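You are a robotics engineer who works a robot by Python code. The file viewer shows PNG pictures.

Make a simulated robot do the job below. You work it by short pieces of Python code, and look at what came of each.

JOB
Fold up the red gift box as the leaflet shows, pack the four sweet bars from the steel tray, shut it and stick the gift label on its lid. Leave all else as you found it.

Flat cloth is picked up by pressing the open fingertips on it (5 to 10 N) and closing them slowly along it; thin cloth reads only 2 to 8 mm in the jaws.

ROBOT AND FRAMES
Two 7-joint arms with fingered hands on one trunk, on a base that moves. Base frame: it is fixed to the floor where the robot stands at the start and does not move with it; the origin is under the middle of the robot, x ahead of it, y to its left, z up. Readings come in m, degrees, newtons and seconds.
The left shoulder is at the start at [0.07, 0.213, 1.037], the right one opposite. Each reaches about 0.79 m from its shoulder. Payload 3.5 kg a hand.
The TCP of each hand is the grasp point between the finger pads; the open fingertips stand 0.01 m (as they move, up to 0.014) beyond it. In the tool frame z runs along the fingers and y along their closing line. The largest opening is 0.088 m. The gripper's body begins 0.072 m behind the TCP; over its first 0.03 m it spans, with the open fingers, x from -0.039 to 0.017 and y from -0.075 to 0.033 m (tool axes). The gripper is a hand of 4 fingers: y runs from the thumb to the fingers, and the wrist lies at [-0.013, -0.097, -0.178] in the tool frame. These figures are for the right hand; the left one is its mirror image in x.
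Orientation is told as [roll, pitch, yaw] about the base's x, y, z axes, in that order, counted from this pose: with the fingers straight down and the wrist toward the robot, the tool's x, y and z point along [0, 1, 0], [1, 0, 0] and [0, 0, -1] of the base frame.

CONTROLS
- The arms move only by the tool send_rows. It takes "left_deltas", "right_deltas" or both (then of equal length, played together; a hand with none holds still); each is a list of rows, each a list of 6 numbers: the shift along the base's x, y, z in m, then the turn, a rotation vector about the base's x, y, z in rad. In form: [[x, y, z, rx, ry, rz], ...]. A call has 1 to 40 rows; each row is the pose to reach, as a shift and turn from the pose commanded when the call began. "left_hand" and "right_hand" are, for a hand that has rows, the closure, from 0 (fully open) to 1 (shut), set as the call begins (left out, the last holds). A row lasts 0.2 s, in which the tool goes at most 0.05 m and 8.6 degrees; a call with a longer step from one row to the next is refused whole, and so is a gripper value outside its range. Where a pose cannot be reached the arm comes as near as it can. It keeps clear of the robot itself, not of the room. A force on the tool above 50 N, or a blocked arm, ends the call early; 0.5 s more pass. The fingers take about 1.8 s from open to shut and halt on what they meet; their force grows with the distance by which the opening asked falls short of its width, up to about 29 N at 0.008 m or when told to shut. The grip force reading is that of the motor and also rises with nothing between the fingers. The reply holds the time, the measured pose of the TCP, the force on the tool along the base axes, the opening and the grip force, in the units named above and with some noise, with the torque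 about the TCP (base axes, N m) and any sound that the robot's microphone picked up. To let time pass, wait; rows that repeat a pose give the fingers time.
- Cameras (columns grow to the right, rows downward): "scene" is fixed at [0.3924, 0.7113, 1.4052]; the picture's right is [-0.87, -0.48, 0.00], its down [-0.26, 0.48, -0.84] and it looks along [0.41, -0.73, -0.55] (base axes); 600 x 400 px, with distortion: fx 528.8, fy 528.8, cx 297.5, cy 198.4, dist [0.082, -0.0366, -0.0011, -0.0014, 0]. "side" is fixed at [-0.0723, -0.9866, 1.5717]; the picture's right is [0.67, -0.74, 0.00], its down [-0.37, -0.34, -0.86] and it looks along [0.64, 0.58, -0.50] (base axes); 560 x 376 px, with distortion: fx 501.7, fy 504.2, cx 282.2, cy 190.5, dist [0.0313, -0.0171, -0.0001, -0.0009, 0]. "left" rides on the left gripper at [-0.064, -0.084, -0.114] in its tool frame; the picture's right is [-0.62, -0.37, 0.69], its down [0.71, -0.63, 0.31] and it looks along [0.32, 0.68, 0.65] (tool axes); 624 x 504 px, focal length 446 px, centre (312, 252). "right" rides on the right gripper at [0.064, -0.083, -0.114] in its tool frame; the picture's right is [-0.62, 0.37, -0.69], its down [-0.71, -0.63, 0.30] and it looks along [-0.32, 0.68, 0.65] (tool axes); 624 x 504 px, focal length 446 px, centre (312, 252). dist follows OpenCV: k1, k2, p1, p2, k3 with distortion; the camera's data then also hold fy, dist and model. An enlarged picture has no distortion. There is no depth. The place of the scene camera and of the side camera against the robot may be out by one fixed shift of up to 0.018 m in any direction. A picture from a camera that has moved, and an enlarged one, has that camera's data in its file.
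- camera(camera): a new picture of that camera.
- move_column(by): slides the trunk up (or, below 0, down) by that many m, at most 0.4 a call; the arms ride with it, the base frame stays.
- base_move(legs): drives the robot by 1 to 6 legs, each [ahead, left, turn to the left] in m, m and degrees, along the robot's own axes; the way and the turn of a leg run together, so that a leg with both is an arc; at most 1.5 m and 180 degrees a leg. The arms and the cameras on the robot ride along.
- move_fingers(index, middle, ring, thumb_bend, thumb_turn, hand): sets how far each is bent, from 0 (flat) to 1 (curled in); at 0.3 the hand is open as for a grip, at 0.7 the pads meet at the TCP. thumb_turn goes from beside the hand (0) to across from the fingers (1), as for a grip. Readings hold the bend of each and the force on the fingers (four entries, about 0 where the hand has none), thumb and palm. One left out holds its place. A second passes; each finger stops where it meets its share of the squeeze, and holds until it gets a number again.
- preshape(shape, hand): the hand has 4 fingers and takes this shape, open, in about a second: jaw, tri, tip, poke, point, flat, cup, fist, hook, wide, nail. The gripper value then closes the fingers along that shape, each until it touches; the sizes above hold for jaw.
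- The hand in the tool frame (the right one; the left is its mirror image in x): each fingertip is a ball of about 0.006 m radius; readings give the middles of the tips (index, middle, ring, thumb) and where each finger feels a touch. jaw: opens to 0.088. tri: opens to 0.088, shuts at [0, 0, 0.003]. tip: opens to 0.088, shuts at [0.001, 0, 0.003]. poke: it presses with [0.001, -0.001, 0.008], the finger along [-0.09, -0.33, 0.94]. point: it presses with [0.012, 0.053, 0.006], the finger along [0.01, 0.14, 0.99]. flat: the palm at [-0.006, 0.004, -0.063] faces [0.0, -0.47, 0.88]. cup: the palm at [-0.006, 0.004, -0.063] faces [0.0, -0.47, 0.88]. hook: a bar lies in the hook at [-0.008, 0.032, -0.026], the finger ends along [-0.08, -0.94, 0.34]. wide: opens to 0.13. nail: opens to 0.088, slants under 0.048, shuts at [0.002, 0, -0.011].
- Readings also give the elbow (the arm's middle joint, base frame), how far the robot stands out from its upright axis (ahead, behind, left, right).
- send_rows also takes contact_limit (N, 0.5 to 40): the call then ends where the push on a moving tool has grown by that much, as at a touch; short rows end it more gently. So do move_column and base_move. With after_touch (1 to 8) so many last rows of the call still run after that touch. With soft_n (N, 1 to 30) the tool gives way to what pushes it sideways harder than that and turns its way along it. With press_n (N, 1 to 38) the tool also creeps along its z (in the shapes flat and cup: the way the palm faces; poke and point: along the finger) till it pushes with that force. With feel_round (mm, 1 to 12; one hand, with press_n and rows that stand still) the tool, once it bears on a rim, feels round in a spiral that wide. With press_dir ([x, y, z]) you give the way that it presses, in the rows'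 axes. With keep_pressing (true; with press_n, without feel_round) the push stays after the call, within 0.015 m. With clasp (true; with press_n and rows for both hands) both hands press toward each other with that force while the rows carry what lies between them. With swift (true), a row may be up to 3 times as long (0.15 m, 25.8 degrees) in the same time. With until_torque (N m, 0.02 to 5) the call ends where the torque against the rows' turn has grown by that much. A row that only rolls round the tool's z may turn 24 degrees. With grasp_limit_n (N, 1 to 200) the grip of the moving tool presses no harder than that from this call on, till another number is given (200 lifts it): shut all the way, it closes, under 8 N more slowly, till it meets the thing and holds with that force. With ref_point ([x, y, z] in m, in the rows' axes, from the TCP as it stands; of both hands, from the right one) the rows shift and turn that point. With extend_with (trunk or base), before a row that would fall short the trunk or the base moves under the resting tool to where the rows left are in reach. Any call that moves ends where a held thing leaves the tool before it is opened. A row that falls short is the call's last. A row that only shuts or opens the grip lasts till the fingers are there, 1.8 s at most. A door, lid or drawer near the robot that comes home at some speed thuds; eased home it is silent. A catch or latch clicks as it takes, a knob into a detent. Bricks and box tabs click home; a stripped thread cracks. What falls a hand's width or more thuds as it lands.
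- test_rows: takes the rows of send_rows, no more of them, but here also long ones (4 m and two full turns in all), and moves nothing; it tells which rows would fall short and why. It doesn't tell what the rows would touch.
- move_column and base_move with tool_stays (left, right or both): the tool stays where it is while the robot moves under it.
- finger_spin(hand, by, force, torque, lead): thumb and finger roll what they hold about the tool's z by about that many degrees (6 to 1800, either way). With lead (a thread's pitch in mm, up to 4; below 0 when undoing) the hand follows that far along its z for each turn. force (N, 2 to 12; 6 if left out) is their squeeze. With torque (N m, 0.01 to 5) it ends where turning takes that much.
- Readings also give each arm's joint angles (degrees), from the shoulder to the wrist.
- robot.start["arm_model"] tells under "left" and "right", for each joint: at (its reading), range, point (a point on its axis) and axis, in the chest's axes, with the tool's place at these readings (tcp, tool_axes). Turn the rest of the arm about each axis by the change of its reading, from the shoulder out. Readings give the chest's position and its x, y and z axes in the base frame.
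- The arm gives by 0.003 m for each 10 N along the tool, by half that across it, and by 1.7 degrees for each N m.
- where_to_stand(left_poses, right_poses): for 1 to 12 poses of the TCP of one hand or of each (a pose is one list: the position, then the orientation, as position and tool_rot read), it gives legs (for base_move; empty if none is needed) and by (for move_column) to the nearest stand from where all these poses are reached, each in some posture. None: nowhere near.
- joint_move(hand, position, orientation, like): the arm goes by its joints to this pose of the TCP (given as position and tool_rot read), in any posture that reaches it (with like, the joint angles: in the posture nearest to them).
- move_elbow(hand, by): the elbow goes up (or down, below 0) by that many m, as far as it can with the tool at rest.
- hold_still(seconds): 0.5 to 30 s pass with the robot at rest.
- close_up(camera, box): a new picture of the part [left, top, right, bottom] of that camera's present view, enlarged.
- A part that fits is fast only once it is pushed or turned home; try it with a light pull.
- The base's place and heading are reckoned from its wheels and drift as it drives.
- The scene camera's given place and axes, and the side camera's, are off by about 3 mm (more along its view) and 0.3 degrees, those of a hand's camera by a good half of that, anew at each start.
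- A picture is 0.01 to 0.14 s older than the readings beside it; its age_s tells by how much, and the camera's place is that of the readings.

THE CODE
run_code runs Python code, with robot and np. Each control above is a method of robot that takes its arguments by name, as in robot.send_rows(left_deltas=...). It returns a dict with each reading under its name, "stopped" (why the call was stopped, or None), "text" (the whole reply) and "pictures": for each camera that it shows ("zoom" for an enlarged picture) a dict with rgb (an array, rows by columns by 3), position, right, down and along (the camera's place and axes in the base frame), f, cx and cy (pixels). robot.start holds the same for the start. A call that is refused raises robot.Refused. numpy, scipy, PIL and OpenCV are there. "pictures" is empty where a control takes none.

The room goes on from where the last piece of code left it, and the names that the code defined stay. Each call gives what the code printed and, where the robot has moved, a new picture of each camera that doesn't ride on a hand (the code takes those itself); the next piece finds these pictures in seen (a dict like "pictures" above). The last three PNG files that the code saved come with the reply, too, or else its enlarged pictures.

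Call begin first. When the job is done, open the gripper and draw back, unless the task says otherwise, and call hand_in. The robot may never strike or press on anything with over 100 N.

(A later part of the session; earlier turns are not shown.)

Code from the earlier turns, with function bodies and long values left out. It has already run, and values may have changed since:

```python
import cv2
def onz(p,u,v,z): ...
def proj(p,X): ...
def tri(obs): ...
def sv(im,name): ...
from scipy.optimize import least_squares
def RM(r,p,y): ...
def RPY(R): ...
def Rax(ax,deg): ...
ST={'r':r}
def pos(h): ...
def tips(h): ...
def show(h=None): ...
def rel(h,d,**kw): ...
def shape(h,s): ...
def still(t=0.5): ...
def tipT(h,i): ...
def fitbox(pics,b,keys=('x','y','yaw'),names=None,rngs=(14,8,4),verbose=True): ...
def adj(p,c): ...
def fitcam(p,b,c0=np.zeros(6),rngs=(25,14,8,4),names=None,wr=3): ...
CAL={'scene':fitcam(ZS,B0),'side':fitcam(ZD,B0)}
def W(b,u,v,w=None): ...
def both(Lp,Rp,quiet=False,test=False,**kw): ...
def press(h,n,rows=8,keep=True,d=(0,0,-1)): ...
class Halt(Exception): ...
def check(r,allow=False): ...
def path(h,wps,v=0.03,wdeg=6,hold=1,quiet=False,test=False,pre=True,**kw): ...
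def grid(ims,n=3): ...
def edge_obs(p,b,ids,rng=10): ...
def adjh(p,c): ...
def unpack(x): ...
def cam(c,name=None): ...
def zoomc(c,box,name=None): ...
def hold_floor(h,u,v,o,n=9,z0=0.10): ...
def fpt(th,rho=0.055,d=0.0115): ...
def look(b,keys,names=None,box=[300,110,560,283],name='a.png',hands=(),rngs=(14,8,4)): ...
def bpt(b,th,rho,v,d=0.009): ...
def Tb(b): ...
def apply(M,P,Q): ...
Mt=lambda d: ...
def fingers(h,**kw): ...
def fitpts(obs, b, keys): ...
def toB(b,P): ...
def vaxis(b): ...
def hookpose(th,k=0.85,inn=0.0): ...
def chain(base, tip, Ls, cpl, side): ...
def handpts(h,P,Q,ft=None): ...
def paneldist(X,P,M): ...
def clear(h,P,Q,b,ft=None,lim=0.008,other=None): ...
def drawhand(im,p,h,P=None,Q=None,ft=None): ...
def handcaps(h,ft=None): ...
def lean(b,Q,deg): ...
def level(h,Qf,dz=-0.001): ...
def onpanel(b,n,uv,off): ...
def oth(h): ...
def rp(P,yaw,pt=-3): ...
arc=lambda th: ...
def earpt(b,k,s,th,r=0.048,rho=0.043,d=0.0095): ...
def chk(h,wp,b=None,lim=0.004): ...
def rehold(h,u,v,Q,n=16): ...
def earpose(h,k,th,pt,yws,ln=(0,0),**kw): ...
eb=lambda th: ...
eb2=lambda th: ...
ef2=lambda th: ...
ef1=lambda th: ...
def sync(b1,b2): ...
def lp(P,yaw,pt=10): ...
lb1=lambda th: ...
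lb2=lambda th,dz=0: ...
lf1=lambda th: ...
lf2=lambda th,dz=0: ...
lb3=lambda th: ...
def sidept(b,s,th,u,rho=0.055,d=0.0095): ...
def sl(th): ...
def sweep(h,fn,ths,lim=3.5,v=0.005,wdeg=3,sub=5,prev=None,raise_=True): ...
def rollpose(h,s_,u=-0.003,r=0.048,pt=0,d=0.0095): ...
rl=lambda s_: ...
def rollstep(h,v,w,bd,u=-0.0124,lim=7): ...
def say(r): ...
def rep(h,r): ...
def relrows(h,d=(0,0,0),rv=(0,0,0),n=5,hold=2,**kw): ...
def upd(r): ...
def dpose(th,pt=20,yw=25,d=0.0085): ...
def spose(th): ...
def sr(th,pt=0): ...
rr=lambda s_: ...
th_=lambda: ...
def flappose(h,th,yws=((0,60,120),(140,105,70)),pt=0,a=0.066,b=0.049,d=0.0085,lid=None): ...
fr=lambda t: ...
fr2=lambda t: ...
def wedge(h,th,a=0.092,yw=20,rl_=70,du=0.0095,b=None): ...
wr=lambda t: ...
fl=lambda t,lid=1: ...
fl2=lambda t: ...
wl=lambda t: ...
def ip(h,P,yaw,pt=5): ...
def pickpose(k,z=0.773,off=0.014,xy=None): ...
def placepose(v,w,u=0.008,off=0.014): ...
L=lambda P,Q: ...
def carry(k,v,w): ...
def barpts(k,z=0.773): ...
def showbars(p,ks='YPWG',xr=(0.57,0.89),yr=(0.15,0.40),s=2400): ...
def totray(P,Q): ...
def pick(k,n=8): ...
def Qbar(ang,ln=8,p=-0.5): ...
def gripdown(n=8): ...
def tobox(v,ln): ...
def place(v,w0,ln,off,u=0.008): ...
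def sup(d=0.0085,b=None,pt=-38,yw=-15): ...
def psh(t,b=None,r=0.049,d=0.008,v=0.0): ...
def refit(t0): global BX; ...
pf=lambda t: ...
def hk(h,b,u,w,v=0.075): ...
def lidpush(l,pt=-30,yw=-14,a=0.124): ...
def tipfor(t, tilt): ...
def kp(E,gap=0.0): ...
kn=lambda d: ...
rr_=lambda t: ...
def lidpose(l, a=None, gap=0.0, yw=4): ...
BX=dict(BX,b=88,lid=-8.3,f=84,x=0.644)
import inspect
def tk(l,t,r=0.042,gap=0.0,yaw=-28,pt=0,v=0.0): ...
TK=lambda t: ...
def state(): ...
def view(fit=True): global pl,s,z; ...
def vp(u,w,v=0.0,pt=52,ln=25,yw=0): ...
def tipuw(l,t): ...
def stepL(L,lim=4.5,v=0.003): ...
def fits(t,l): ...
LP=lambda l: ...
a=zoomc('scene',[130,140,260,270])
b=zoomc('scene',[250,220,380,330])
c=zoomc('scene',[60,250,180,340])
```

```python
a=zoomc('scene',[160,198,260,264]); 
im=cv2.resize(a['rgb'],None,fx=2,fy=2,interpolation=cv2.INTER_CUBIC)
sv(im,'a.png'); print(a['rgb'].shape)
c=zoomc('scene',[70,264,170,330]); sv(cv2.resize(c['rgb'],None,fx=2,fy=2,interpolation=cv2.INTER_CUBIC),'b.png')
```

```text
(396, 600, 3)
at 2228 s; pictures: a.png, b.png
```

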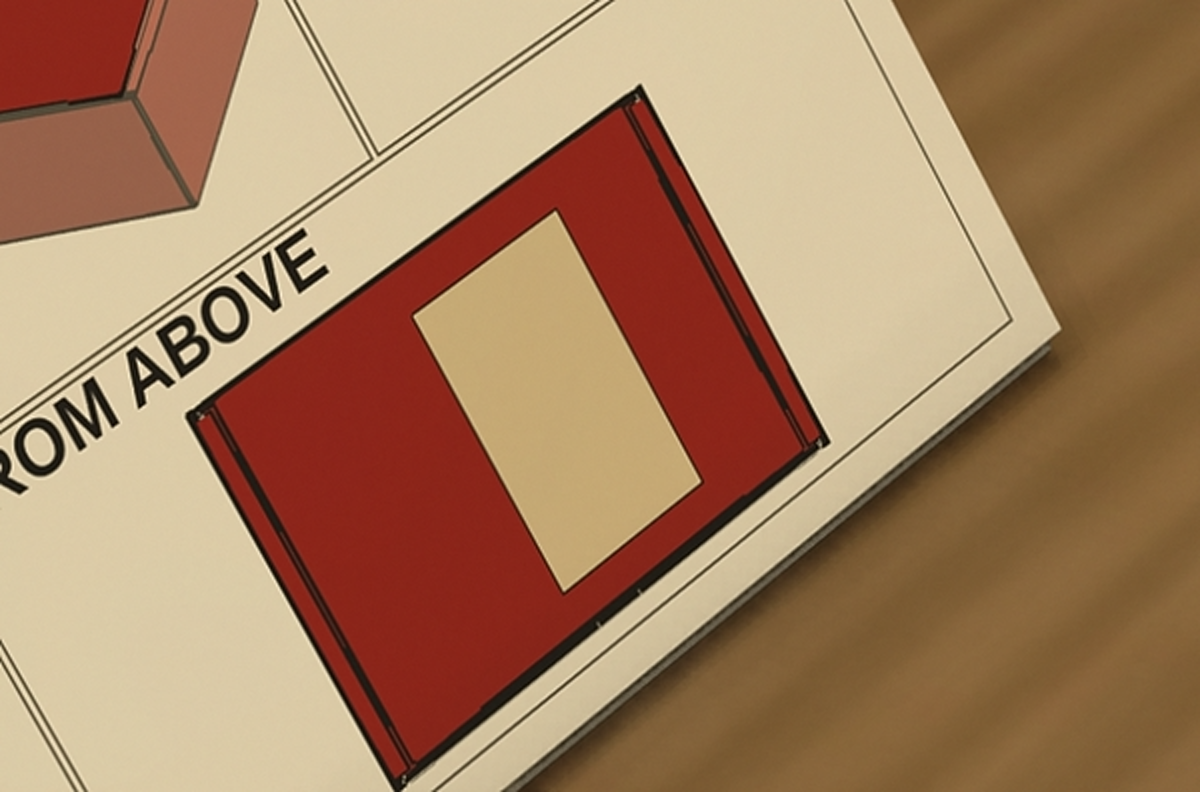

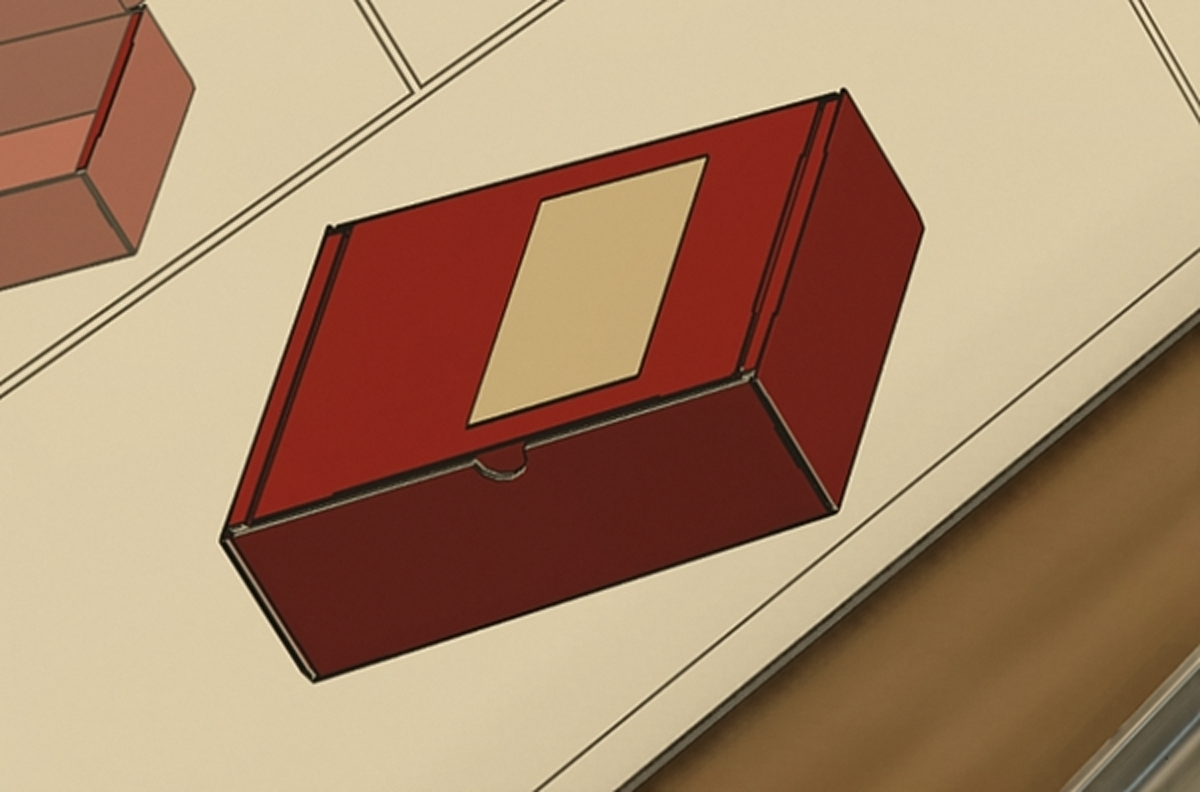

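```python
UO,VO=0.0755,0.1162
dst=np.float32([[UO,VO],[UO,-VO],[-UO,-VO],[-UO,VO]])
for src,lab in [([(187,415),(641,86),(829,442),(398,792)],[(413,317),(556,209),(703,482),(564,594)]),([(328,228),(846,91),(755,377),(222,541)],[(541,201),(708,156),(639,375),(469,427)])]:
    Hh=cv2.getPerspectiveTransform(np.float32(src),dst)
    L=cv2.perspectiveTransform(np.float32([lab]),Hh)[0]
    print(np.round(L,4),'centre',L.mean(0).round(4))
Hh=cv2.getPerspectiveTransform(np.float32([(187,415),(641,86),(829,442),(398,792)]),dst)
print(cv2.perspectiveTransform(np.float32([[(599,624),(639,592),(215,405),(622,104)]]),Hh)[0])
```

```text
[[ 0.0565  0.018 ]
 [ 0.0573 -0.0573]
 [-0.057  -0.0576]
 [-0.0572  0.018 ]] centre [-0.0001 -0.0197]
[[ 0.0592  0.0206]
 [ 0.0592 -0.0551]
 [-0.0541 -0.056 ]
 [-0.0545  0.0194]] centre [ 0.0024 -0.0178]
[[-0.0741  0.0111]
 [-0.0742 -0.0104]
 [ 0.0726  0.1048]
 [ 0.0742 -0.1049]]
at 2228 s; pictures: none, as the robot has not moved
```

```python
LT=(0.0,-0.0195)
wp=[(np.array([0.46,-0.17,0.95]),RM(-20,25,-20)),(np.array([0.53,0.03,0.97]),RM(0,-10,0)),(np.array([0.58,0.11,0.96]),RM(0,-30,0))]
if path('left',wp,test=True):
    path('left',wp,v=0.03,contact_limit=4)
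    shape('left','tri') if False else None
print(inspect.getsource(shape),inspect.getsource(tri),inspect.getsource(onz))
pl=cam('left'); b=zoomc('scene',[265,228,375,300])
sv(pl['rgb'],'a.png'); sv(b['rgb'],'b.png')
```

```text
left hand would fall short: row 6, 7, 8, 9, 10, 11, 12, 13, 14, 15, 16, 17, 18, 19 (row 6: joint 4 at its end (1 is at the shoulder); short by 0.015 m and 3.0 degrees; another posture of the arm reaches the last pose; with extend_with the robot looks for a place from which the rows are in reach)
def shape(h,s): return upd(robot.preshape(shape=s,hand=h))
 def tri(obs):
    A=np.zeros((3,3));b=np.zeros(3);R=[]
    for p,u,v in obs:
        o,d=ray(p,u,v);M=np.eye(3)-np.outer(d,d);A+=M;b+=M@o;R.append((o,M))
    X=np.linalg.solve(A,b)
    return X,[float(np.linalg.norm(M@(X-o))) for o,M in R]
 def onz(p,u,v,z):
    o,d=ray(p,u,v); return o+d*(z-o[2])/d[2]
at 2231 s; pictures: scene, side, a.png, b.png
```

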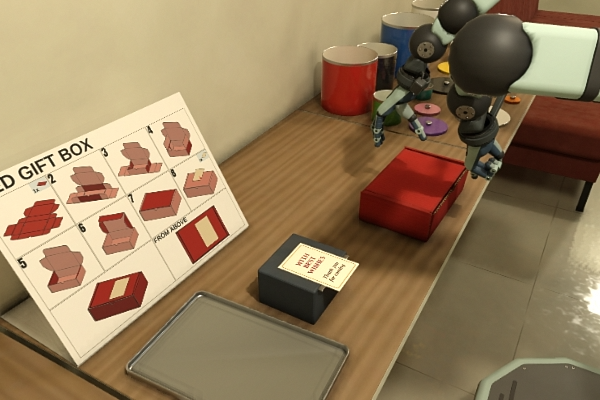

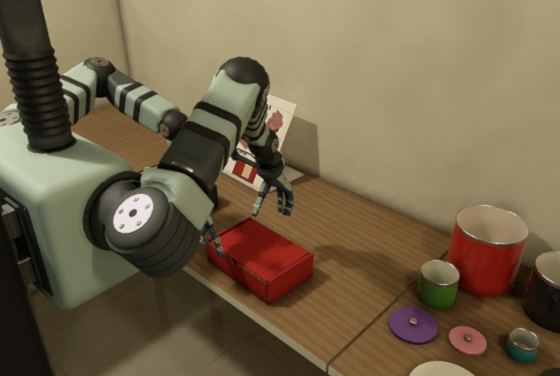

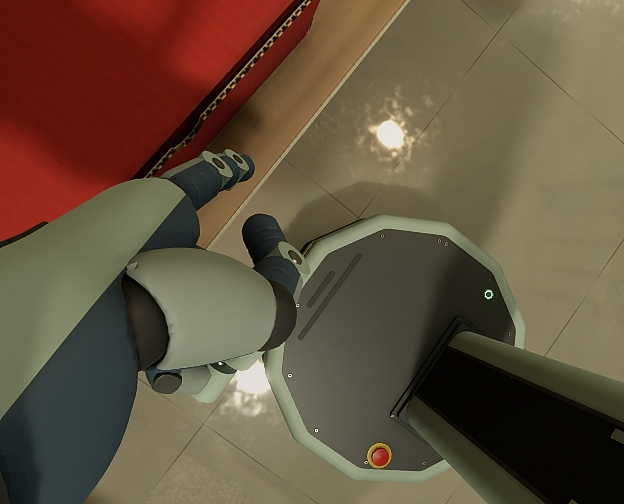

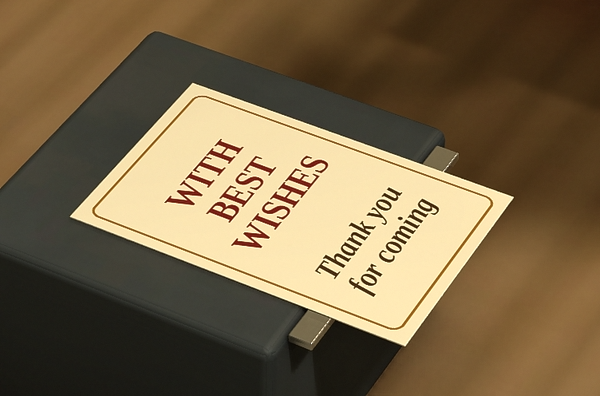

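```python
pb=b
LC=[(192.5,83),(514,197),(406,346),(70,217)]  # far-right, near-right, near-left, far-left
for zz in (0.85,0.856,0.862):
    C=np.array([onz(pb,*c,zz) for c in LC]); print(zz,np.round(C[:,:2],4).tolist(),[round(float(np.linalg.norm(C[i]-C[(i+1)%4])),4) for i in range(4)])
print('peel',[np.round(onz(pb,*c,0.855),4) for c in [(459,153),(311,344)]])
def P6(P,Q): return [float(x) for x in np.r_[P,RPY(Q)]]
Lp=[P6([0.64,0.12,0.856],RM(0,-75,0)),P6([0.58,0.12,0.87],RM(0,-75,0)),P6([0.60,0.12,0.92],RM(0,-70,0)),P6(W(BX,-0.047,-0.02,0.10),RM(0,-70,-3)),P6(W(BX,-0.047,-0.02,0.085),RM(0,-75,-3)),P6(W(BX,-0.10,-0.02,0.09),RM(0,-75,-3))]
Rp=[P6(W(BX,0.045,-0.02,0.075),RM(0,0,30)),P6(W(BX,-0.045,-0.02,0.075),RM(0,0,30))]
r=robot.where_to_stand(left_poses=Lp,right_poses=Rp); print(r['text'])
print([l for l in ST['r']['text'].split('\n') if 'trunk' in l or 'chest' in l or 'robot x' in l])
print([(j['range']) for j in robot.start['arm_model']['left']['joints']] if 'joints' in robot.start['arm_model']['left'] else robot.start['arm_model']['left'])
```

```text
0.85 [[0.7456, 0.0645], [0.6347, 0.0673], [0.6364, 0.141], [0.7474, 0.1382]] [0.111, 0.0737, 0.1111, 0.0738]
0.856 [[0.742, 0.0712], [0.6323, 0.074], [0.634, 0.1469], [0.7438, 0.1441]] [0.1098, 0.0729, 0.1099, 0.073]
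0.862 [[0.7385, 0.0779], [0.6298, 0.0807], [0.6315, 0.1528], [0.7402, 0.1501]] [0.1086, 0.0721, 0.1087, 0.0722]
peel [array([0.6553, 0.0619, 0.855 ]), array([0.6581, 0.1577, 0.855 ])]
legs: [[0.075, -0.075, 0.0], [0.0, 0.0, 15.0]]
by: -0.1
['trunk travel left (down, up): [-0.748, 0.092]', 'robot x, y, heading: [0.1622, -0.2667, 0.3]', 'chest position: [0.166, -0.262, 1.1856]', 'chest axes: [[1.0, 0.0025, -0.0035], [-0.0025, 1.0, -0.0008], [0.0035, 0.0008, 1.0]]']
{'at': [167.66, 5.99, 37.24, 130.53, 31.18, -7.22, 18.31], 'range': [[-66.0, 170.0], [-23.0, 147.0], [-147.0, 147.0], [2.0, 144.0], [-84.0, 84.0], [-115.0, 115.0], [-172.0, 172.0]], 'point': [[0.0677, 0.1464, 0.0002], [0.0677, 0.2139, 0.0001], [0.0863, 0.2232, 0.0862], [0.1527, 0.2276, 0.2838], [0.2752, 0.102, 0.1454], [0.3254, 0.0991, 0.0935], [0.3587, 0.0991, 0.0497]], 'axis': [[0.0, -1.0, 0.0009], [-0.9774, 0.0002, 0.2116], [-0.2104, -0.1054, -0.9719], [0.5738, 0.7916, -0.21], [0.6742, -0.311, 0.6698], [-0.2502, -0.9496, -0.189], [-0.6045, 0.0007, 0.7966]], 'slides': [False, False, False, False, False, False, False], 'tcp': [0.4229, 0.0863, -0.084], 'tool_axes': [[0.0, 1.0, -0.0009], [1.0, 0.0, 0.0034], [0.0034, -0.0009, -1.0]]}
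at 2233 s; pictures: scene, side
```

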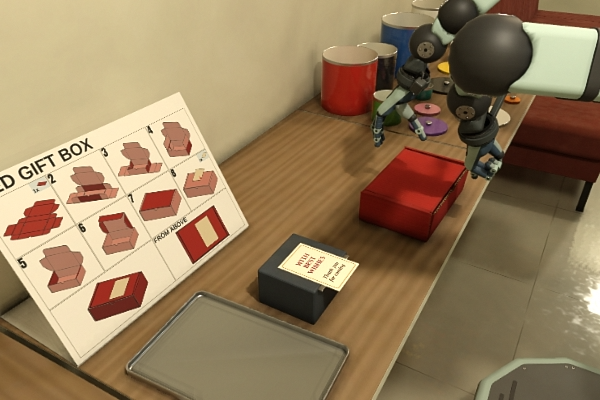

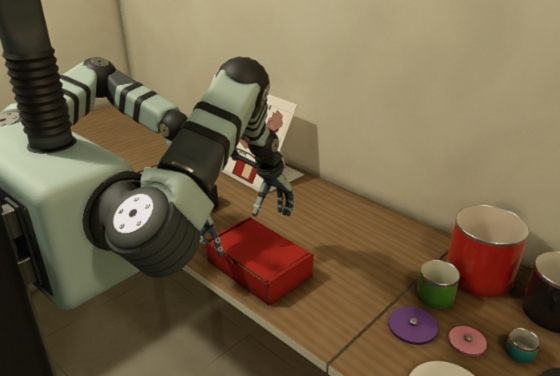

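```python
from scipy.spatial.transform import Rotation as Rsc
def FK(h,q):
    m=robot.start['arm_model'][h]; R=np.eye(3); t=np.zeros(3); pts=[]
    for i in range(7):
        p=np.array(m['point'][i]); a=np.array(m['axis'][i]); a=a/np.linalg.norm(a)
        pts.append(R@p+t)
        Ri=Rsc.from_rotvec(a*np.radians(q[i]-m['at'][i])).as_matrix()
        t=t+R@(p-Ri@p); R=R@Ri
    return R@np.array(m['tcp'])+t, R@np.array(m['tool_axes']).T, pts
ch=np.array(ST['r']['chest position'])
P,Q,pts=FK('left',ST['r']['left_joint angles']); print(P+ch,pos('left'),RPY(Q),pts[3]+ch)
def IK(h,P,Q,ch,hd=0,q0=None,n=6):
    m=robot.start['arm_model'][h]; lo,hi=np.array(m['range']).T; Rz=Rax((0,0,1),hd)
    Pc=Rz.T@(np.array(P)-ch); Qc=Rz.T@Q; best=None; rng=np.random.default_rng(0)
    for k in range(n):
        x0=np.array(q0 if (q0 is not None and k==0) else lo+(hi-lo)*rng.uniform(.25,.75,7),float); x0=np.clip(x0,lo+1,hi-1)
        def f(q):
            p,R,_=FK(h,q); return np.r_[(p-Pc)*100,Rsc.from_matrix(R@Qc.T).as_rotvec()*20,0.3*((2*q-lo-hi)/(hi-lo))**5]
        s=least_squares(f,x0,bounds=(lo,hi),max_nfev=60)
        if best is None or s.cost<best.cost: best=s
    q=best.x; p,R,pts=FK(h,q)
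    return np.round(q).astype(int).tolist(),int(min((q-lo).min(),(hi-q).min())),round(float(np.linalg.norm(p-Pc)),4),np.round(Rz@pts[3]+ch,2).tolist()
for chx,chy,chz in [(0.166,-0.262,1.08),(0.12,-0.22,1.08),(0.12,-0.22,1.0)]:
    ch=np.array([chx,chy,chz]); print(ch)
    for yw in (0,-25):
        print(' pick',yw,IK('left',[0.64,0.11,0.856],RM(0,-75,yw),ch,n=3))
        print(' place',yw,IK('left',W(BX,-0.047,-0.02,0.09),RM(0,-70,yw-3),ch,n=3))
```

```text
[ 0.4625 -0.2255  0.913 ] [ 0.4644 -0.2271  0.9121] [-36.7271  45.6428 -30.5232] [0.4933 0.0905 1.2212]
[ 0.166 -0.262  1.08 ]
 pick 0 ([-1, 67, 125, 104, -74, -5, -126], 9, 0.0, [0.25, 0.21, 0.94])
 place 0 ([18, 11, 91, 99, -84, -3, -172], 0, 0.0162, [0.33, -0.02, 0.8])
 pick -25 ([9, 72, 118, 87, -70, -27, -97], 13, 0.0, [0.27, 0.22, 0.97])
 place -25 ([26, 30, 88, 116, -65, 4, -165], 7, 0.0, [0.35, 0.07, 0.84])
[ 0.12 -0.22  1.08]
 pick 0 ([12, 60, 118, 102, -69, -1, -131], 14, 0.0, [0.24, 0.24, 0.92])
 place 0 ([25, 1, 92, 87, -84, 6, -172], 0, 0.0085, [0.31, -0.03, 0.81])
 pick -25 ([23, 67, 108, 87, -64, -23, -103], 20, 0.0, [0.25, 0.25, 0.95])
 place -25 ([35, 21, 86, 104, -65, 10, -158], 14, 0.0, [0.35, 0.07, 0.84])
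[ 0.12 -0.22  1.  ]
 pick 0 ([22, 71, 113, 116, -69, 10, -134], 14, 0.0, [0.24, 0.26, 0.89])
 place 0 ([103, -6, 46, 114, 0, 115, -46], 0, 0.0104, [0.48, -0.06, 1.05])
 pick -25 ([39, 79, 96, 102, -61, -14, -103], 23, 0.0, [0.24, 0.28, 0.94])
 place -25 ([43, 22, 87, 117, -66, 22, -165], 6, 0.0001, [0.38, 0.08, 0.79])
at 2233 s; pictures: none, as the robot has not moved
```

```python
path('right',[(np.array([0.69,-0.33,0.99]),RM(0,10,5)),(np.array([0.68,-0.48,1.03]),RM(0,0,15))],v=0.03,contact_limit=4)
r=upd(robot.base_move(legs=[[-0.14,0.0,0],[0,0.06,0]])); show()
r=upd(robot.move_column(by=-0.11)); show()
print([l for l in ST['r']['text'].split('\n') if 'trunk' in l or 'chest' in l or 'robot x' in l])
```

```text
right p [0.6808, -0.4804, 1.0299] rot [0.4, 0.1, 14.5] F [-0.1, 0.0, 1.1] w 0.0788 ff [0.0, 0.0, 0.0, 0.0, 0.1, 0.1] q [152, 24, 10, 117, 10, -1, -28]
right joints allow a turn about the tool's z of: [140.0, -210.0]
left p [0.3243, -0.167, 0.911] rot [-37.1, 45.7, -30.7] F [0.2, 0.2, 0.5] w 0.036 ff [0.1, 0.1, 0.0, 0.1, 0.1, 0.0] q [100, 33, 66, 119, 47, -18, -9]
right p [0.5426, -0.4197, 1.0292] rot [0.1, 0.4, 14.8] F [0.8, 0.0, -0.1] w 0.0788 ff [0.0, 0.0, 0.1, 0.0, 0.0, 0.1] q [152, 23, 10, 116, 10, -1, -28]
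left p [0.324, -0.1687, 0.802] rot [-37.0, 45.7, -30.5] F [0.0, 0.1, 0.4] w 0.036 ff [0.1, 0.0, 0.0, 0.0, 0.0, 0.1] q [100, 33, 66, 119, 47, -17, -9]
right p [0.5419, -0.4209, 0.921] rot [0.2, 0.3, 14.8] F [0.0, -0.3, -0.2] w 0.0788 ff [0.1, 0.1, 0.0, 0.0, 0.1, 0.1] q [152, 23, 10, 117, 10, -1, -28]
['trunk travel left (down, up): [-0.638, 0.202]', 'robot x, y, heading: [0.0247, -0.205, 0.3]', 'chest position: [0.0271, -0.2049, 1.0757]', 'chest axes: [[1.0, 0.0026, -0.0028], [-0.0026, 1.0, 0.0002], [0.0028, -0.0002, 1.0]]']
at 2251 s; pictures: scene, side
```

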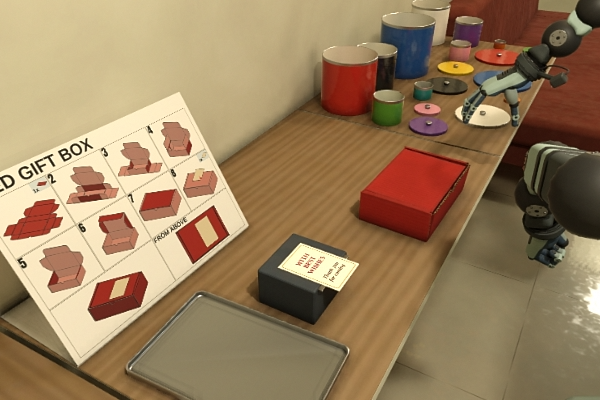

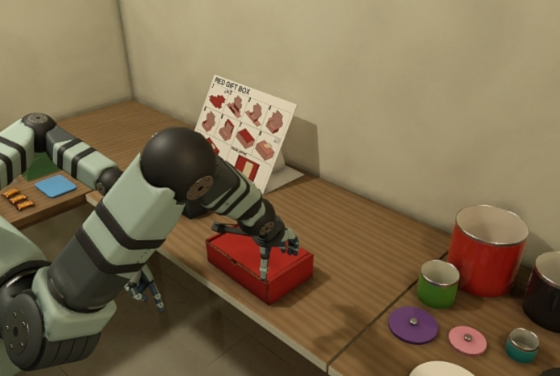

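```python
ch=np.array(ST['r']['chest position'])
Pt=np.array([0.45,0.06,0.90]); Qt=RM(0,-70,-25)
sol=IK('left',Pt,Qt,ch,q0=[23,67,108,87,-64,-23,-103],n=1); print(sol)
q0=np.array(ST['r']['left_joint angles'])
for a_ in np.linspace(0,1,9):
    p,R,pts=FK('left',q0+(np.array(sol[0])-q0)*a_); print(np.round(p+ch,3),np.round(pts[3]+ch,2),np.round(pts[5]+ch,2))
path('left',[(np.array([0.40,-0.08,0.84]),RM(0,0,-30)),(Pt,Qt)],test=True)
```

```text
([19, 84, 98, 126, -67, -13, -125], 17, 0.0, [0.12, 0.3, 1.02])
[ 0.324 -0.169  0.803] [0.35 0.15 1.11] [ 0.41 -0.08  0.97]
[ 0.313 -0.21   0.816] [0.34 0.18 1.07] [ 0.4  -0.07  0.94]
[ 0.321 -0.231  0.836] [0.32 0.2  1.03] [ 0.39 -0.06  0.92]
[ 0.345 -0.23   0.855] [0.28 0.22 1.  ] [ 0.38 -0.04  0.9 ]
[ 0.378 -0.206  0.869] [0.25 0.25 0.98] [ 0.37 -0.    0.88]
[ 0.412 -0.16   0.876] [0.21 0.26 0.98] [0.35 0.03 0.87]
[ 0.437 -0.096  0.879] [0.17 0.28 0.98] [0.33 0.07 0.86]
[ 0.45  -0.02   0.885] [0.14 0.29 1.  ] [0.3  0.12 0.86]
[0.448 0.058 0.9  ] [0.12 0.3  1.02] [0.27 0.15 0.87]
left hand would fall short: row 11, 12, 13, 14, 15, 16, 17, 18, 19, 20, 21, 22, 23, 24 (row 11: joint 4 at its end (1 is at the shoulder); short by 0.012 m and 5.0 degrees; another posture of the arm reaches the last pose; with extend_with the robot looks for a place from which the rows are in reach)
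at 2253 s; pictures: scene, side
```

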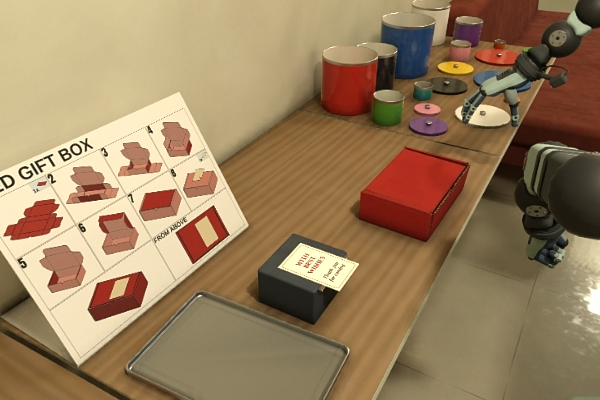

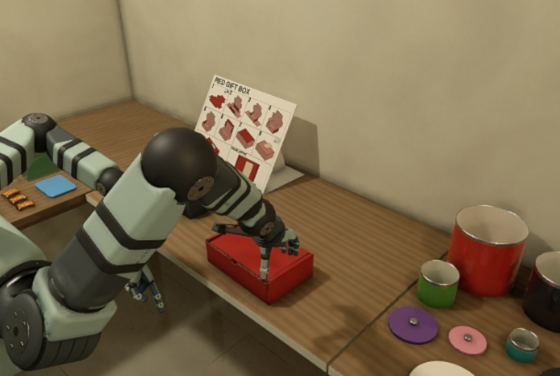

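```python
shape('left','tri')
r=upd(robot.joint_move(hand='left',position=Pt.tolist(),orientation=[0,-70,-25],like=sol[0])); show('left'); print(ST['r']['left_elbow'])
print([np.round(tipT('left',i),4) for i in range(4)])
pl=cam('left'); sv(pl['rgb'],'a.png')
```

```text
Traceback (most recent call last):
  File "code268", line 2, in <module>
    r=upd(robot.joint_move(hand='left',position=Pt.tolist(),orientation=[0,-70,-25],like=sol[0])); show('left'); print(ST['r']['left_elbow'])
          ~~~~~~~~~~~~~~~~^^^^^^^^^^^^^^^^^^^^^^^^^^^^^^^^^^^^^^^^^^^^^^^^^^^^^^^^^^^^^^^^^^^^^^
Refused: it found no way there; nothing moved
at 2256 s; pictures: scene, side
```

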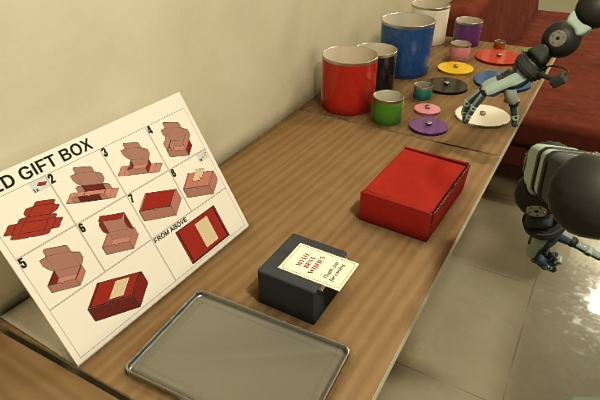

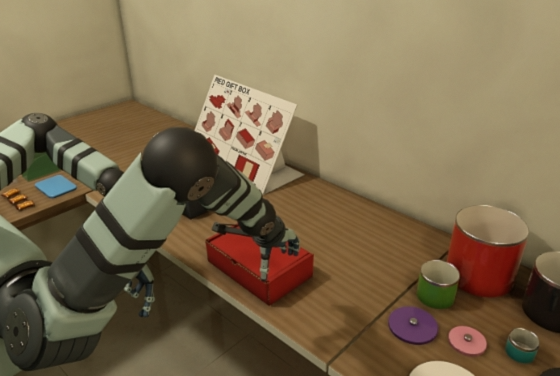

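```python
q0=np.array(ST['r']['left_joint angles']); Rz=Rax((0,0,1),0.15)
wp=[]
for a_ in np.linspace(0,1,9)[1:]:
    p,R,pts=FK('left',q0+(np.array(sol[0])-q0)*a_); wp.append((p+ch,R))
for k in (3,5,8):
    print(k,np.round(RPY(wp[k-1][1])),end=' '); path('left',wp[:k],test=True)
```

```text
3 [-66.  -9. -42.] every row is in reach
5 [-62. -39. -19.] every row is in reach
8 [ -0. -70. -25.] every row is in reach
at 2258 s; pictures: scene, side
```

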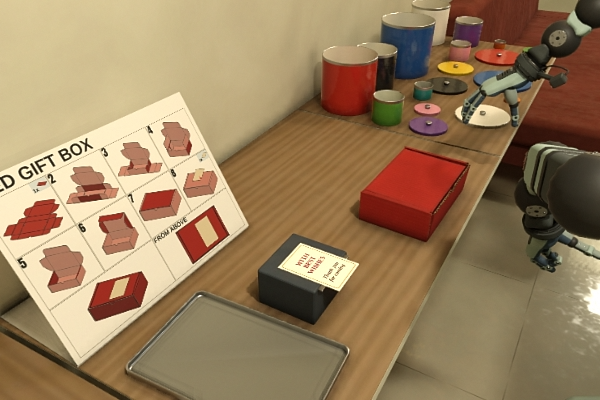

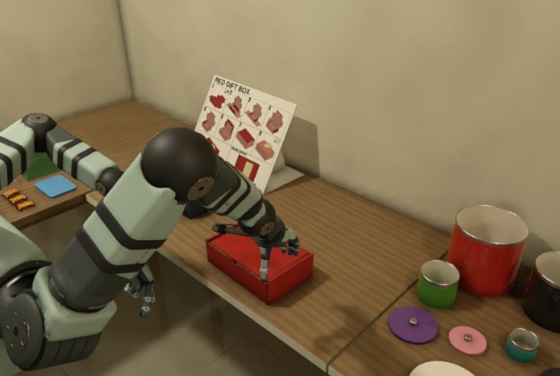

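```python
path('left',wp,v=0.025,wdeg=5); print(ST['r']['left_elbow'])
print([np.round(tipT('left',i),4) for i in range(4)])
pl=cam('left'); sv(pl['rgb'],'a.png')
```

```text
left p [0.4492, 0.0578, 0.8988] rot [-0.3, -70.1, -25.3] F [0.2, -0.4, 1.3] w 0.085 ff [0.0, 0.1, 0.1, 0.1, 0.0, 0.0] q [50, 84, 64, 126, -71, -12, -124]
left joints allow a turn about the tool's z of: [70.0, -60.0]
[0.1309, 0.2995, 1.0268]
[array([-0.0074,  0.0475,  0.0035]), array([0.0081, 0.0507, 0.0026]), array([ 0.0213, -0.0064, -0.0472]), array([ 0.0007, -0.0509,  0.0006])]
at 2268 s; pictures: scene, side, a.png
```

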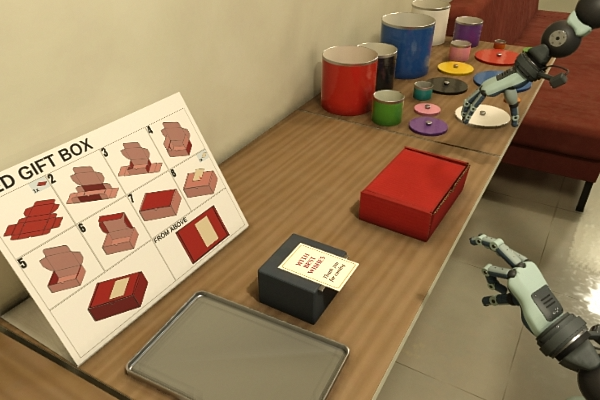

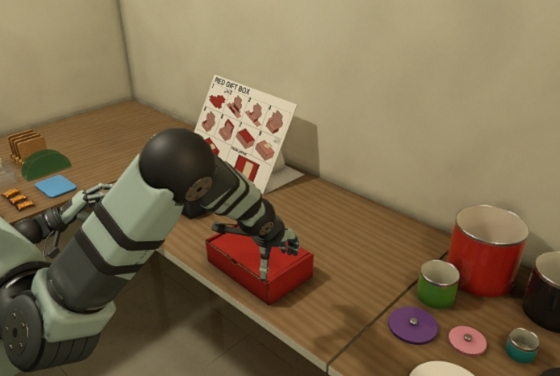

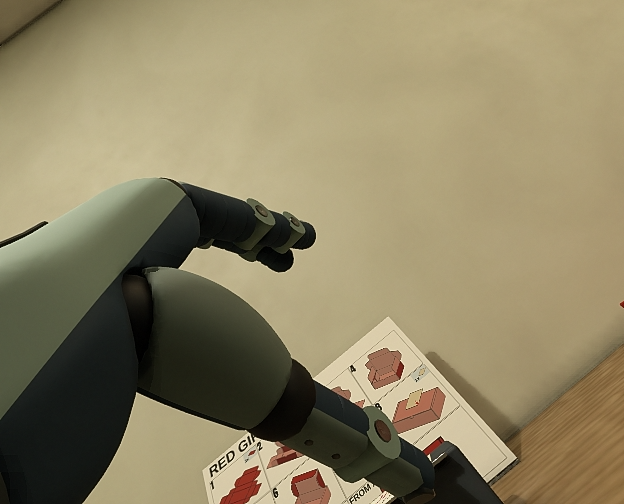

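```python
r=upd(robot.base_move(legs=[[0.08,0.0,0]])); show()
def QL(tilt,lyaw=-1.5,hy=-25,roll=0): return Rax((0,0,1),lyaw)@Rax((1,0,0),roll)@Rax((0,1,0),tilt)@RM(0,-90,hy)
path('left',[(np.array([0.575,0.13,0.875]),QL(20))],v=0.015,contact_limit=3)
pl=cam('left'); pb=zoomc('scene',[265,225,425,332]); sv(pl['rgb'],'a.png'); sv(pb['rgb'],'b.png')
print(pl['position'])
```

```text
left p [0.5266, 0.0586, 0.8998] rot [-0.4, -70.1, -25.1] F [-0.5, -0.2, -0.1] w 0.085 ff [0.0, 0.0, 0.1, 0.0, 0.0, 0.0] q [50, 84, 65, 126, -71, -12, -124]
right p [0.622, -0.4185, 0.9198] rot [0.1, 0.4, 14.7] F [-0.2, 0.0, -0.2] w 0.0788 ff [0.0, 0.0, 0.1, 0.0, 0.1, 0.1] q [152, 23, 10, 116, 10, -1, -28]
left p [0.5765, 0.1309, 0.8764] rot [-25.0, -70.0, -1.3] F [-0.1, 0.7, -0.9] w 0.085 ff [0.1, 0.0, 0.0, 0.0, 0.1, 0.1] q [52, 78, 66, 102, -76, -12, -97]
left joints allow a turn about the tool's z of: [80.0, -90.0]
[0.4239 0.1216 0.8395]
at 2277 s; pictures: scene, side, a.png, b.png
```

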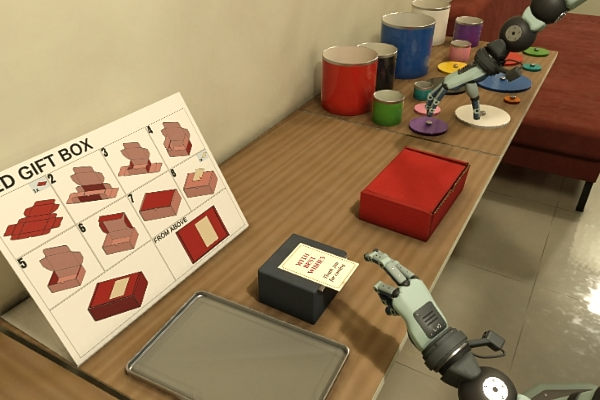

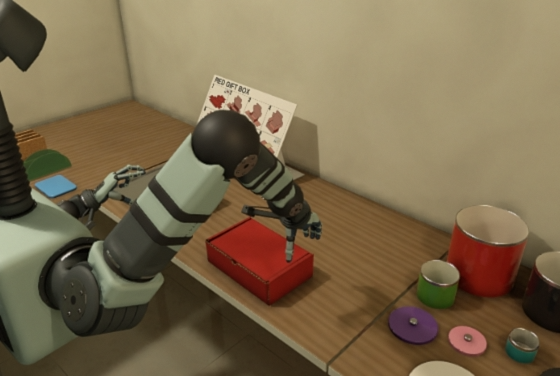

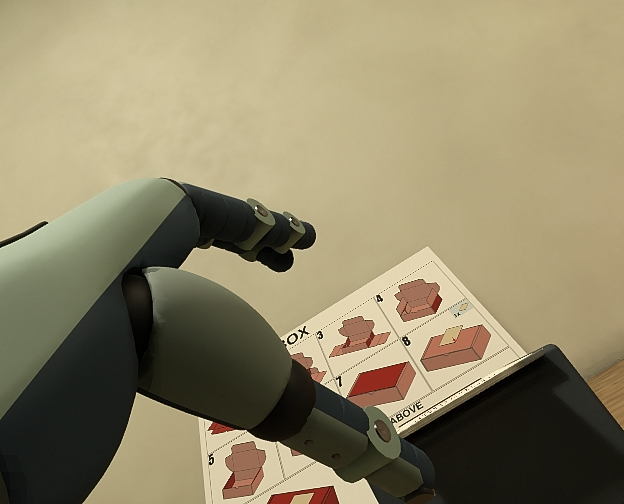

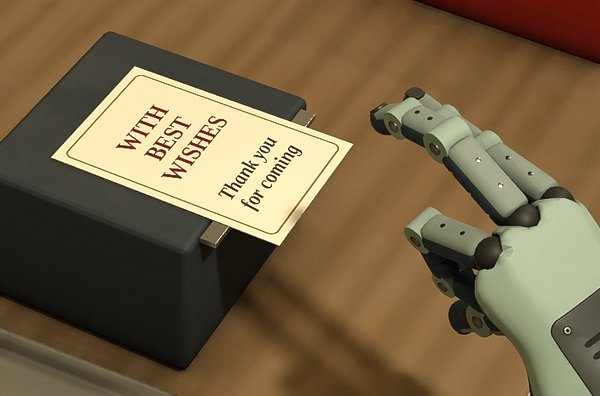

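```python
zl=zoomc('left',[380,310,590,480]); sv(zl['rgb'],'a.png')
im=np.ascontiguousarray(pb['rgb']).copy(); im=cv2.resize(im,None,fx=2,fy=2,interpolation=cv2.INTER_CUBIC)
for q in (proj(pb,tips('left'))+0.5)*2-0.5: cv2.circle(im,(int(q[0]),int(q[1])),4,(255,0,0),-1)
sv(im,'b.png'); print(CAL)
```

```text
{'scene': array([ 0.0133, -0.0134,  0.0124,  0.4037,  0.0086, -0.5031]), 'side': array([ 0.0048, -0.0026,  0.0031,  0.0784, -0.1307, -0.5041]), 'left': array([ 0.0024, -0.0002, -0.001 , -0.065 , -0.0142,  0.2037]), 'right': array([-0.0022,  0.0001,  0.0014, -0.5424,  0.407 ,  0.1902])}
at 2279 s; pictures: a.png, b.png
```

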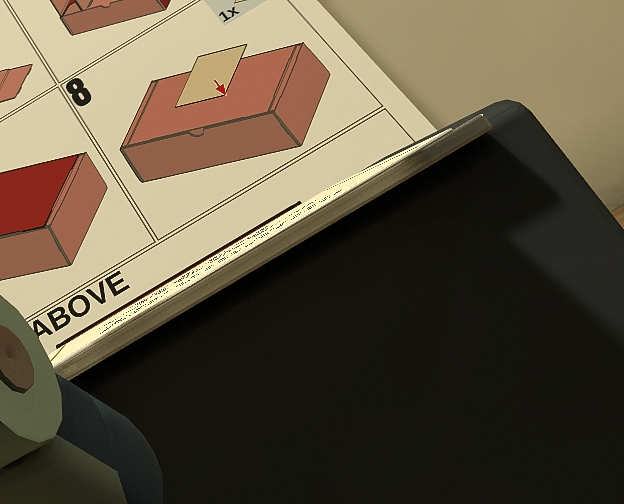

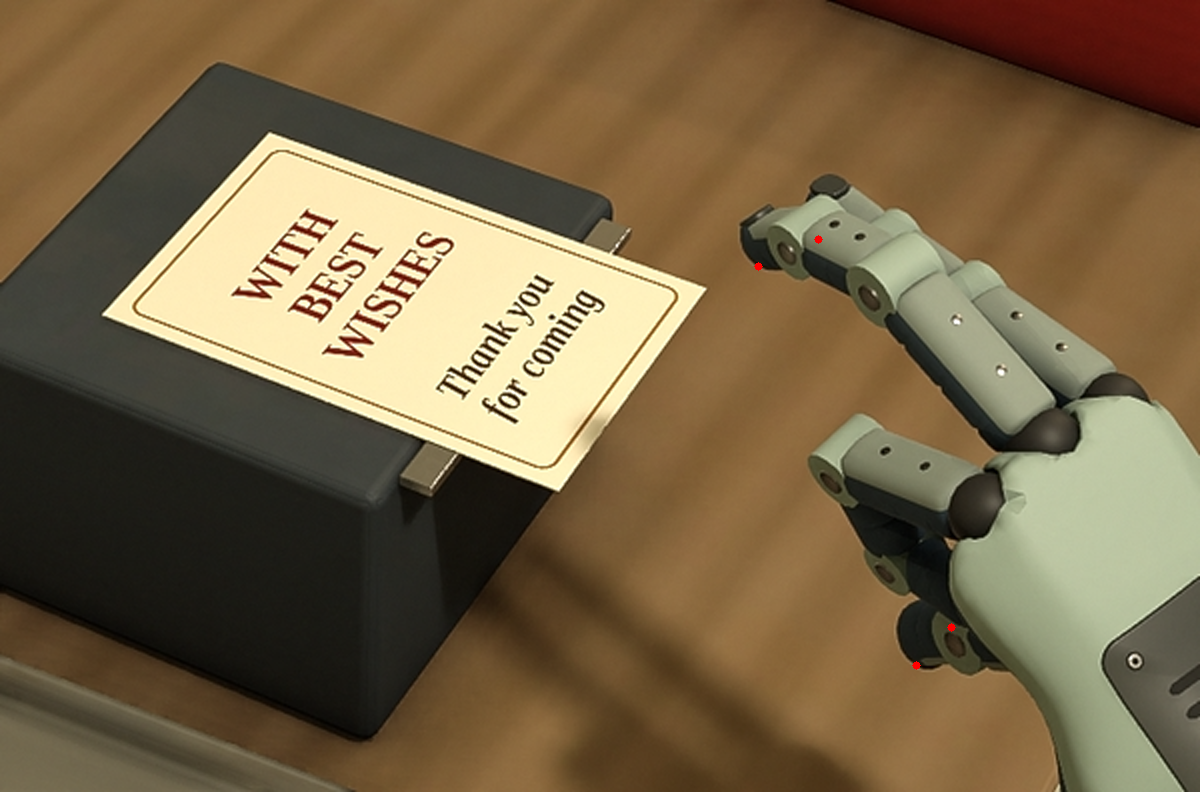

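```python
path('left',[(np.array([0.585,0.13,0.872]),QL(42,hy=-25))],v=0.012,contact_limit=3)
pA=cam('left'); sv(pA['rgb'],'a.png'); print(pA['position'])
C0=np.array([onz(pb,*c,0.844) for c in [(135,66),(353,144.5),(279,245.5),(51,157)]]); print(C0)
print(proj(pA,C0))
```

```text
left p [0.5855, 0.1292, 0.8707] rot [-25.0, -48.1, -1.6] F [-0.6, 0.6, -0.2] w 0.085 ff [0.1, 0.1, 0.1, 0.0, 0.1, 0.0] q [64, 92, 71, 116, -39, -4, -91]
left joints allow a turn about the tool's z of: [90.0, -60.0]
[0.4307 0.1204 0.893 ]
[[0.7492 0.0574 0.844 ]
 [0.6371 0.061  0.844 ]
 [0.6391 0.1353 0.844 ]
 [0.7513 0.132  0.844 ]]
[[424.9487 273.841 ]
 [478.7649 284.8106]
 [341.3716 367.8997]
 [335.6315 328.0313]]
at 2282 s; pictures: scene, side, a.png
```

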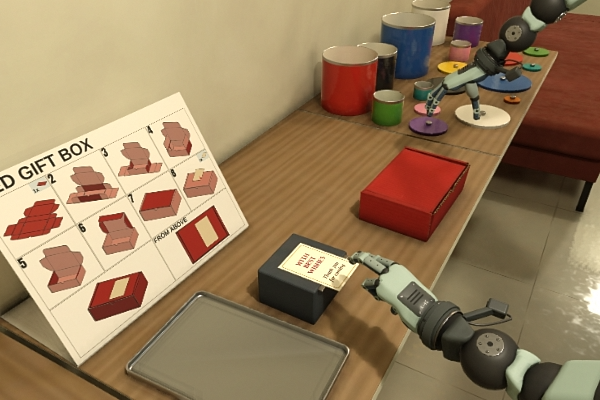

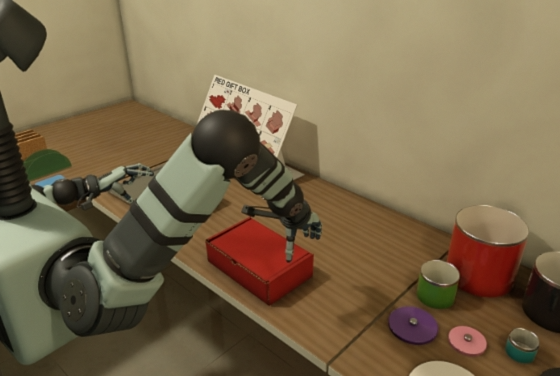

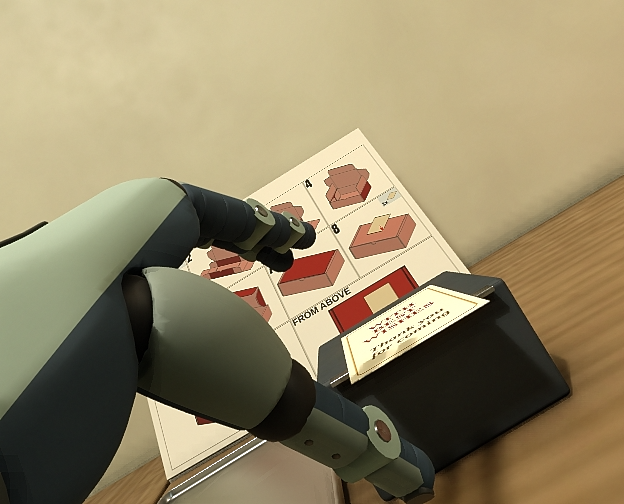

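```python
zA=zoomc('left',[320,250,520,410]); sv(zA['rgb'],'a.png')
path('left',[(np.array([0.60,0.12,0.905]),QL(66,hy=-25))],v=0.012,contact_limit=3)
pB=cam('left'); q=proj(pB,C0); print(q,pB['position'])
cx,cy=q.mean(0); bx=[int(cx-110),int(cy-88),int(cx+110),int(cy+90)]
zB=zoomc('left',bx); sv(zB['rgb'],'b.png')
```

```text
left p [0.5993, 0.12, 0.9053] rot [-24.9, -24.2, -1.3] F [0.0, -0.3, 1.0] w 0.085 ff [0.0, 0.0, 0.0, 0.1, 0.0, 0.0] q [80, 94, 91, 119, 16, 3, -68]
left joints allow a turn about the tool's z of: [90.0, -260.0]
[[392.2967 243.2719]
 [474.4142 320.2145]
 [340.0853 401.1081]
 [301.9985 298.2145]] [0.4693 0.1097 0.9879]
at 2287 s; pictures: scene, side, a.png, b.png
```

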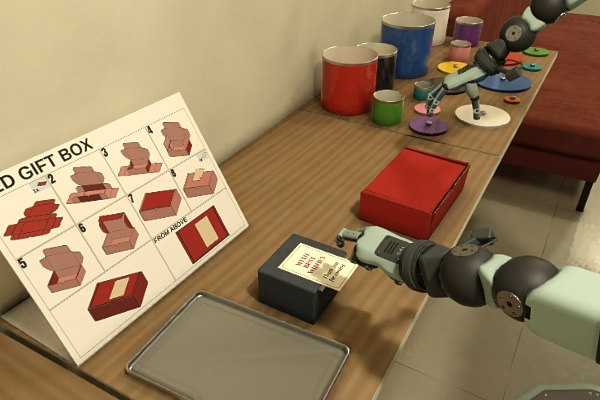

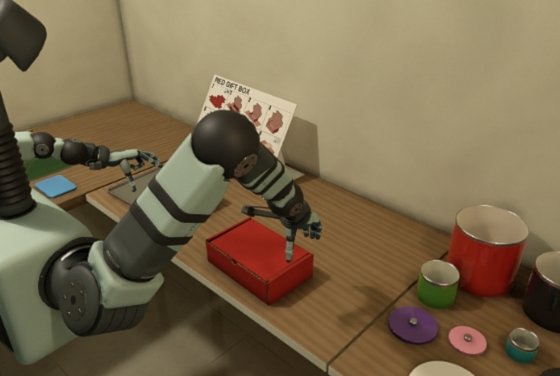

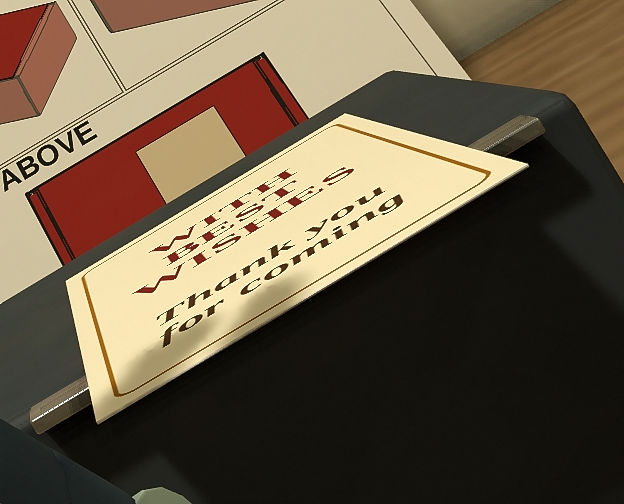

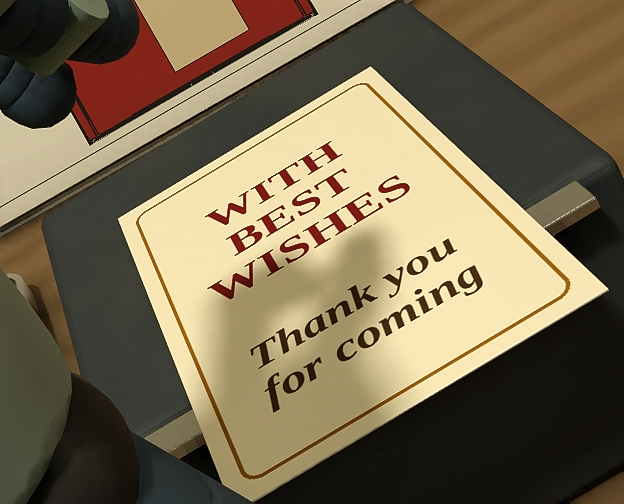

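```python
def labC(x):
    cx,cy,cz,yw,L,Wd=x[:6]; R=Rax((0,0,1),yw)
    if len(x)>6: R=R@Rax((0,1,0),x[6])@Rax((1,0,0),x[7])
    return np.array([cx,cy,cz])+np.array([[L/2,-Wd/2,0],[-L/2,-Wd/2,0],[-L/2,Wd/2,0],[L/2,Wd/2,0]])@R.T
obs=[(zA,0,346,113),(zA,1,529,165),(zA,2,98,422),(zA,3,66,281),(zB,0,371,66.5),(zB,1,609,290),(zB,3,118,218),(zB,2,250,503)]
f=lambda x: np.concatenate([proj(p,labC(x)[i])[0]-[u,v] for p,i,u,v in obs])
s_=least_squares(f,[0.69,0.1,0.84,-1.5,0.114,0.075],x_scale=[.001,.001,.001,.5,.001,.001]); print(np.round(s_.x,4),np.round(s_.fun,1)); LB=s_.x; print(labC(LB))
print('peel',tri([(zA,541,119),(zB,598,196)]),onz(zA,32,421,LB[2]),onz(zA,541,119,LB[2]))
print('scene on that z',np.array([onz(pb,*c,LB[2]) for c in [(135,66),(353,144.5),(279,245.5),(51,157)]]))
```

```text
[ 0.6994  0.095   0.8338 -1.2761  0.1141  0.0749] [  1.2  -0.4   2.8  -3.5  10.3  -4.1   6.8  -1.8  -4.7   1.5  -3.8  -1.5  -0.3   2.2 -13.8   9.3]
[[0.7556 0.0563 0.8338]
 [0.6416 0.0588 0.8338]
 [0.6432 0.1336 0.8338]
 [0.7573 0.1311 0.8338]]
peel (array([0.6658, 0.0459, 0.8322]), [0.0007046945387584256, 0.0007046945387584858]) [0.6655 0.1463 0.8338] [0.6598 0.0485 0.8338]
scene on that z [[0.7553 0.046  0.8338]
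 [0.6412 0.0497 0.8338]
 [0.6433 0.1253 0.8338]
 [0.7575 0.1219 0.8338]]
at 2287 s; pictures: none, as the robot has not moved
```

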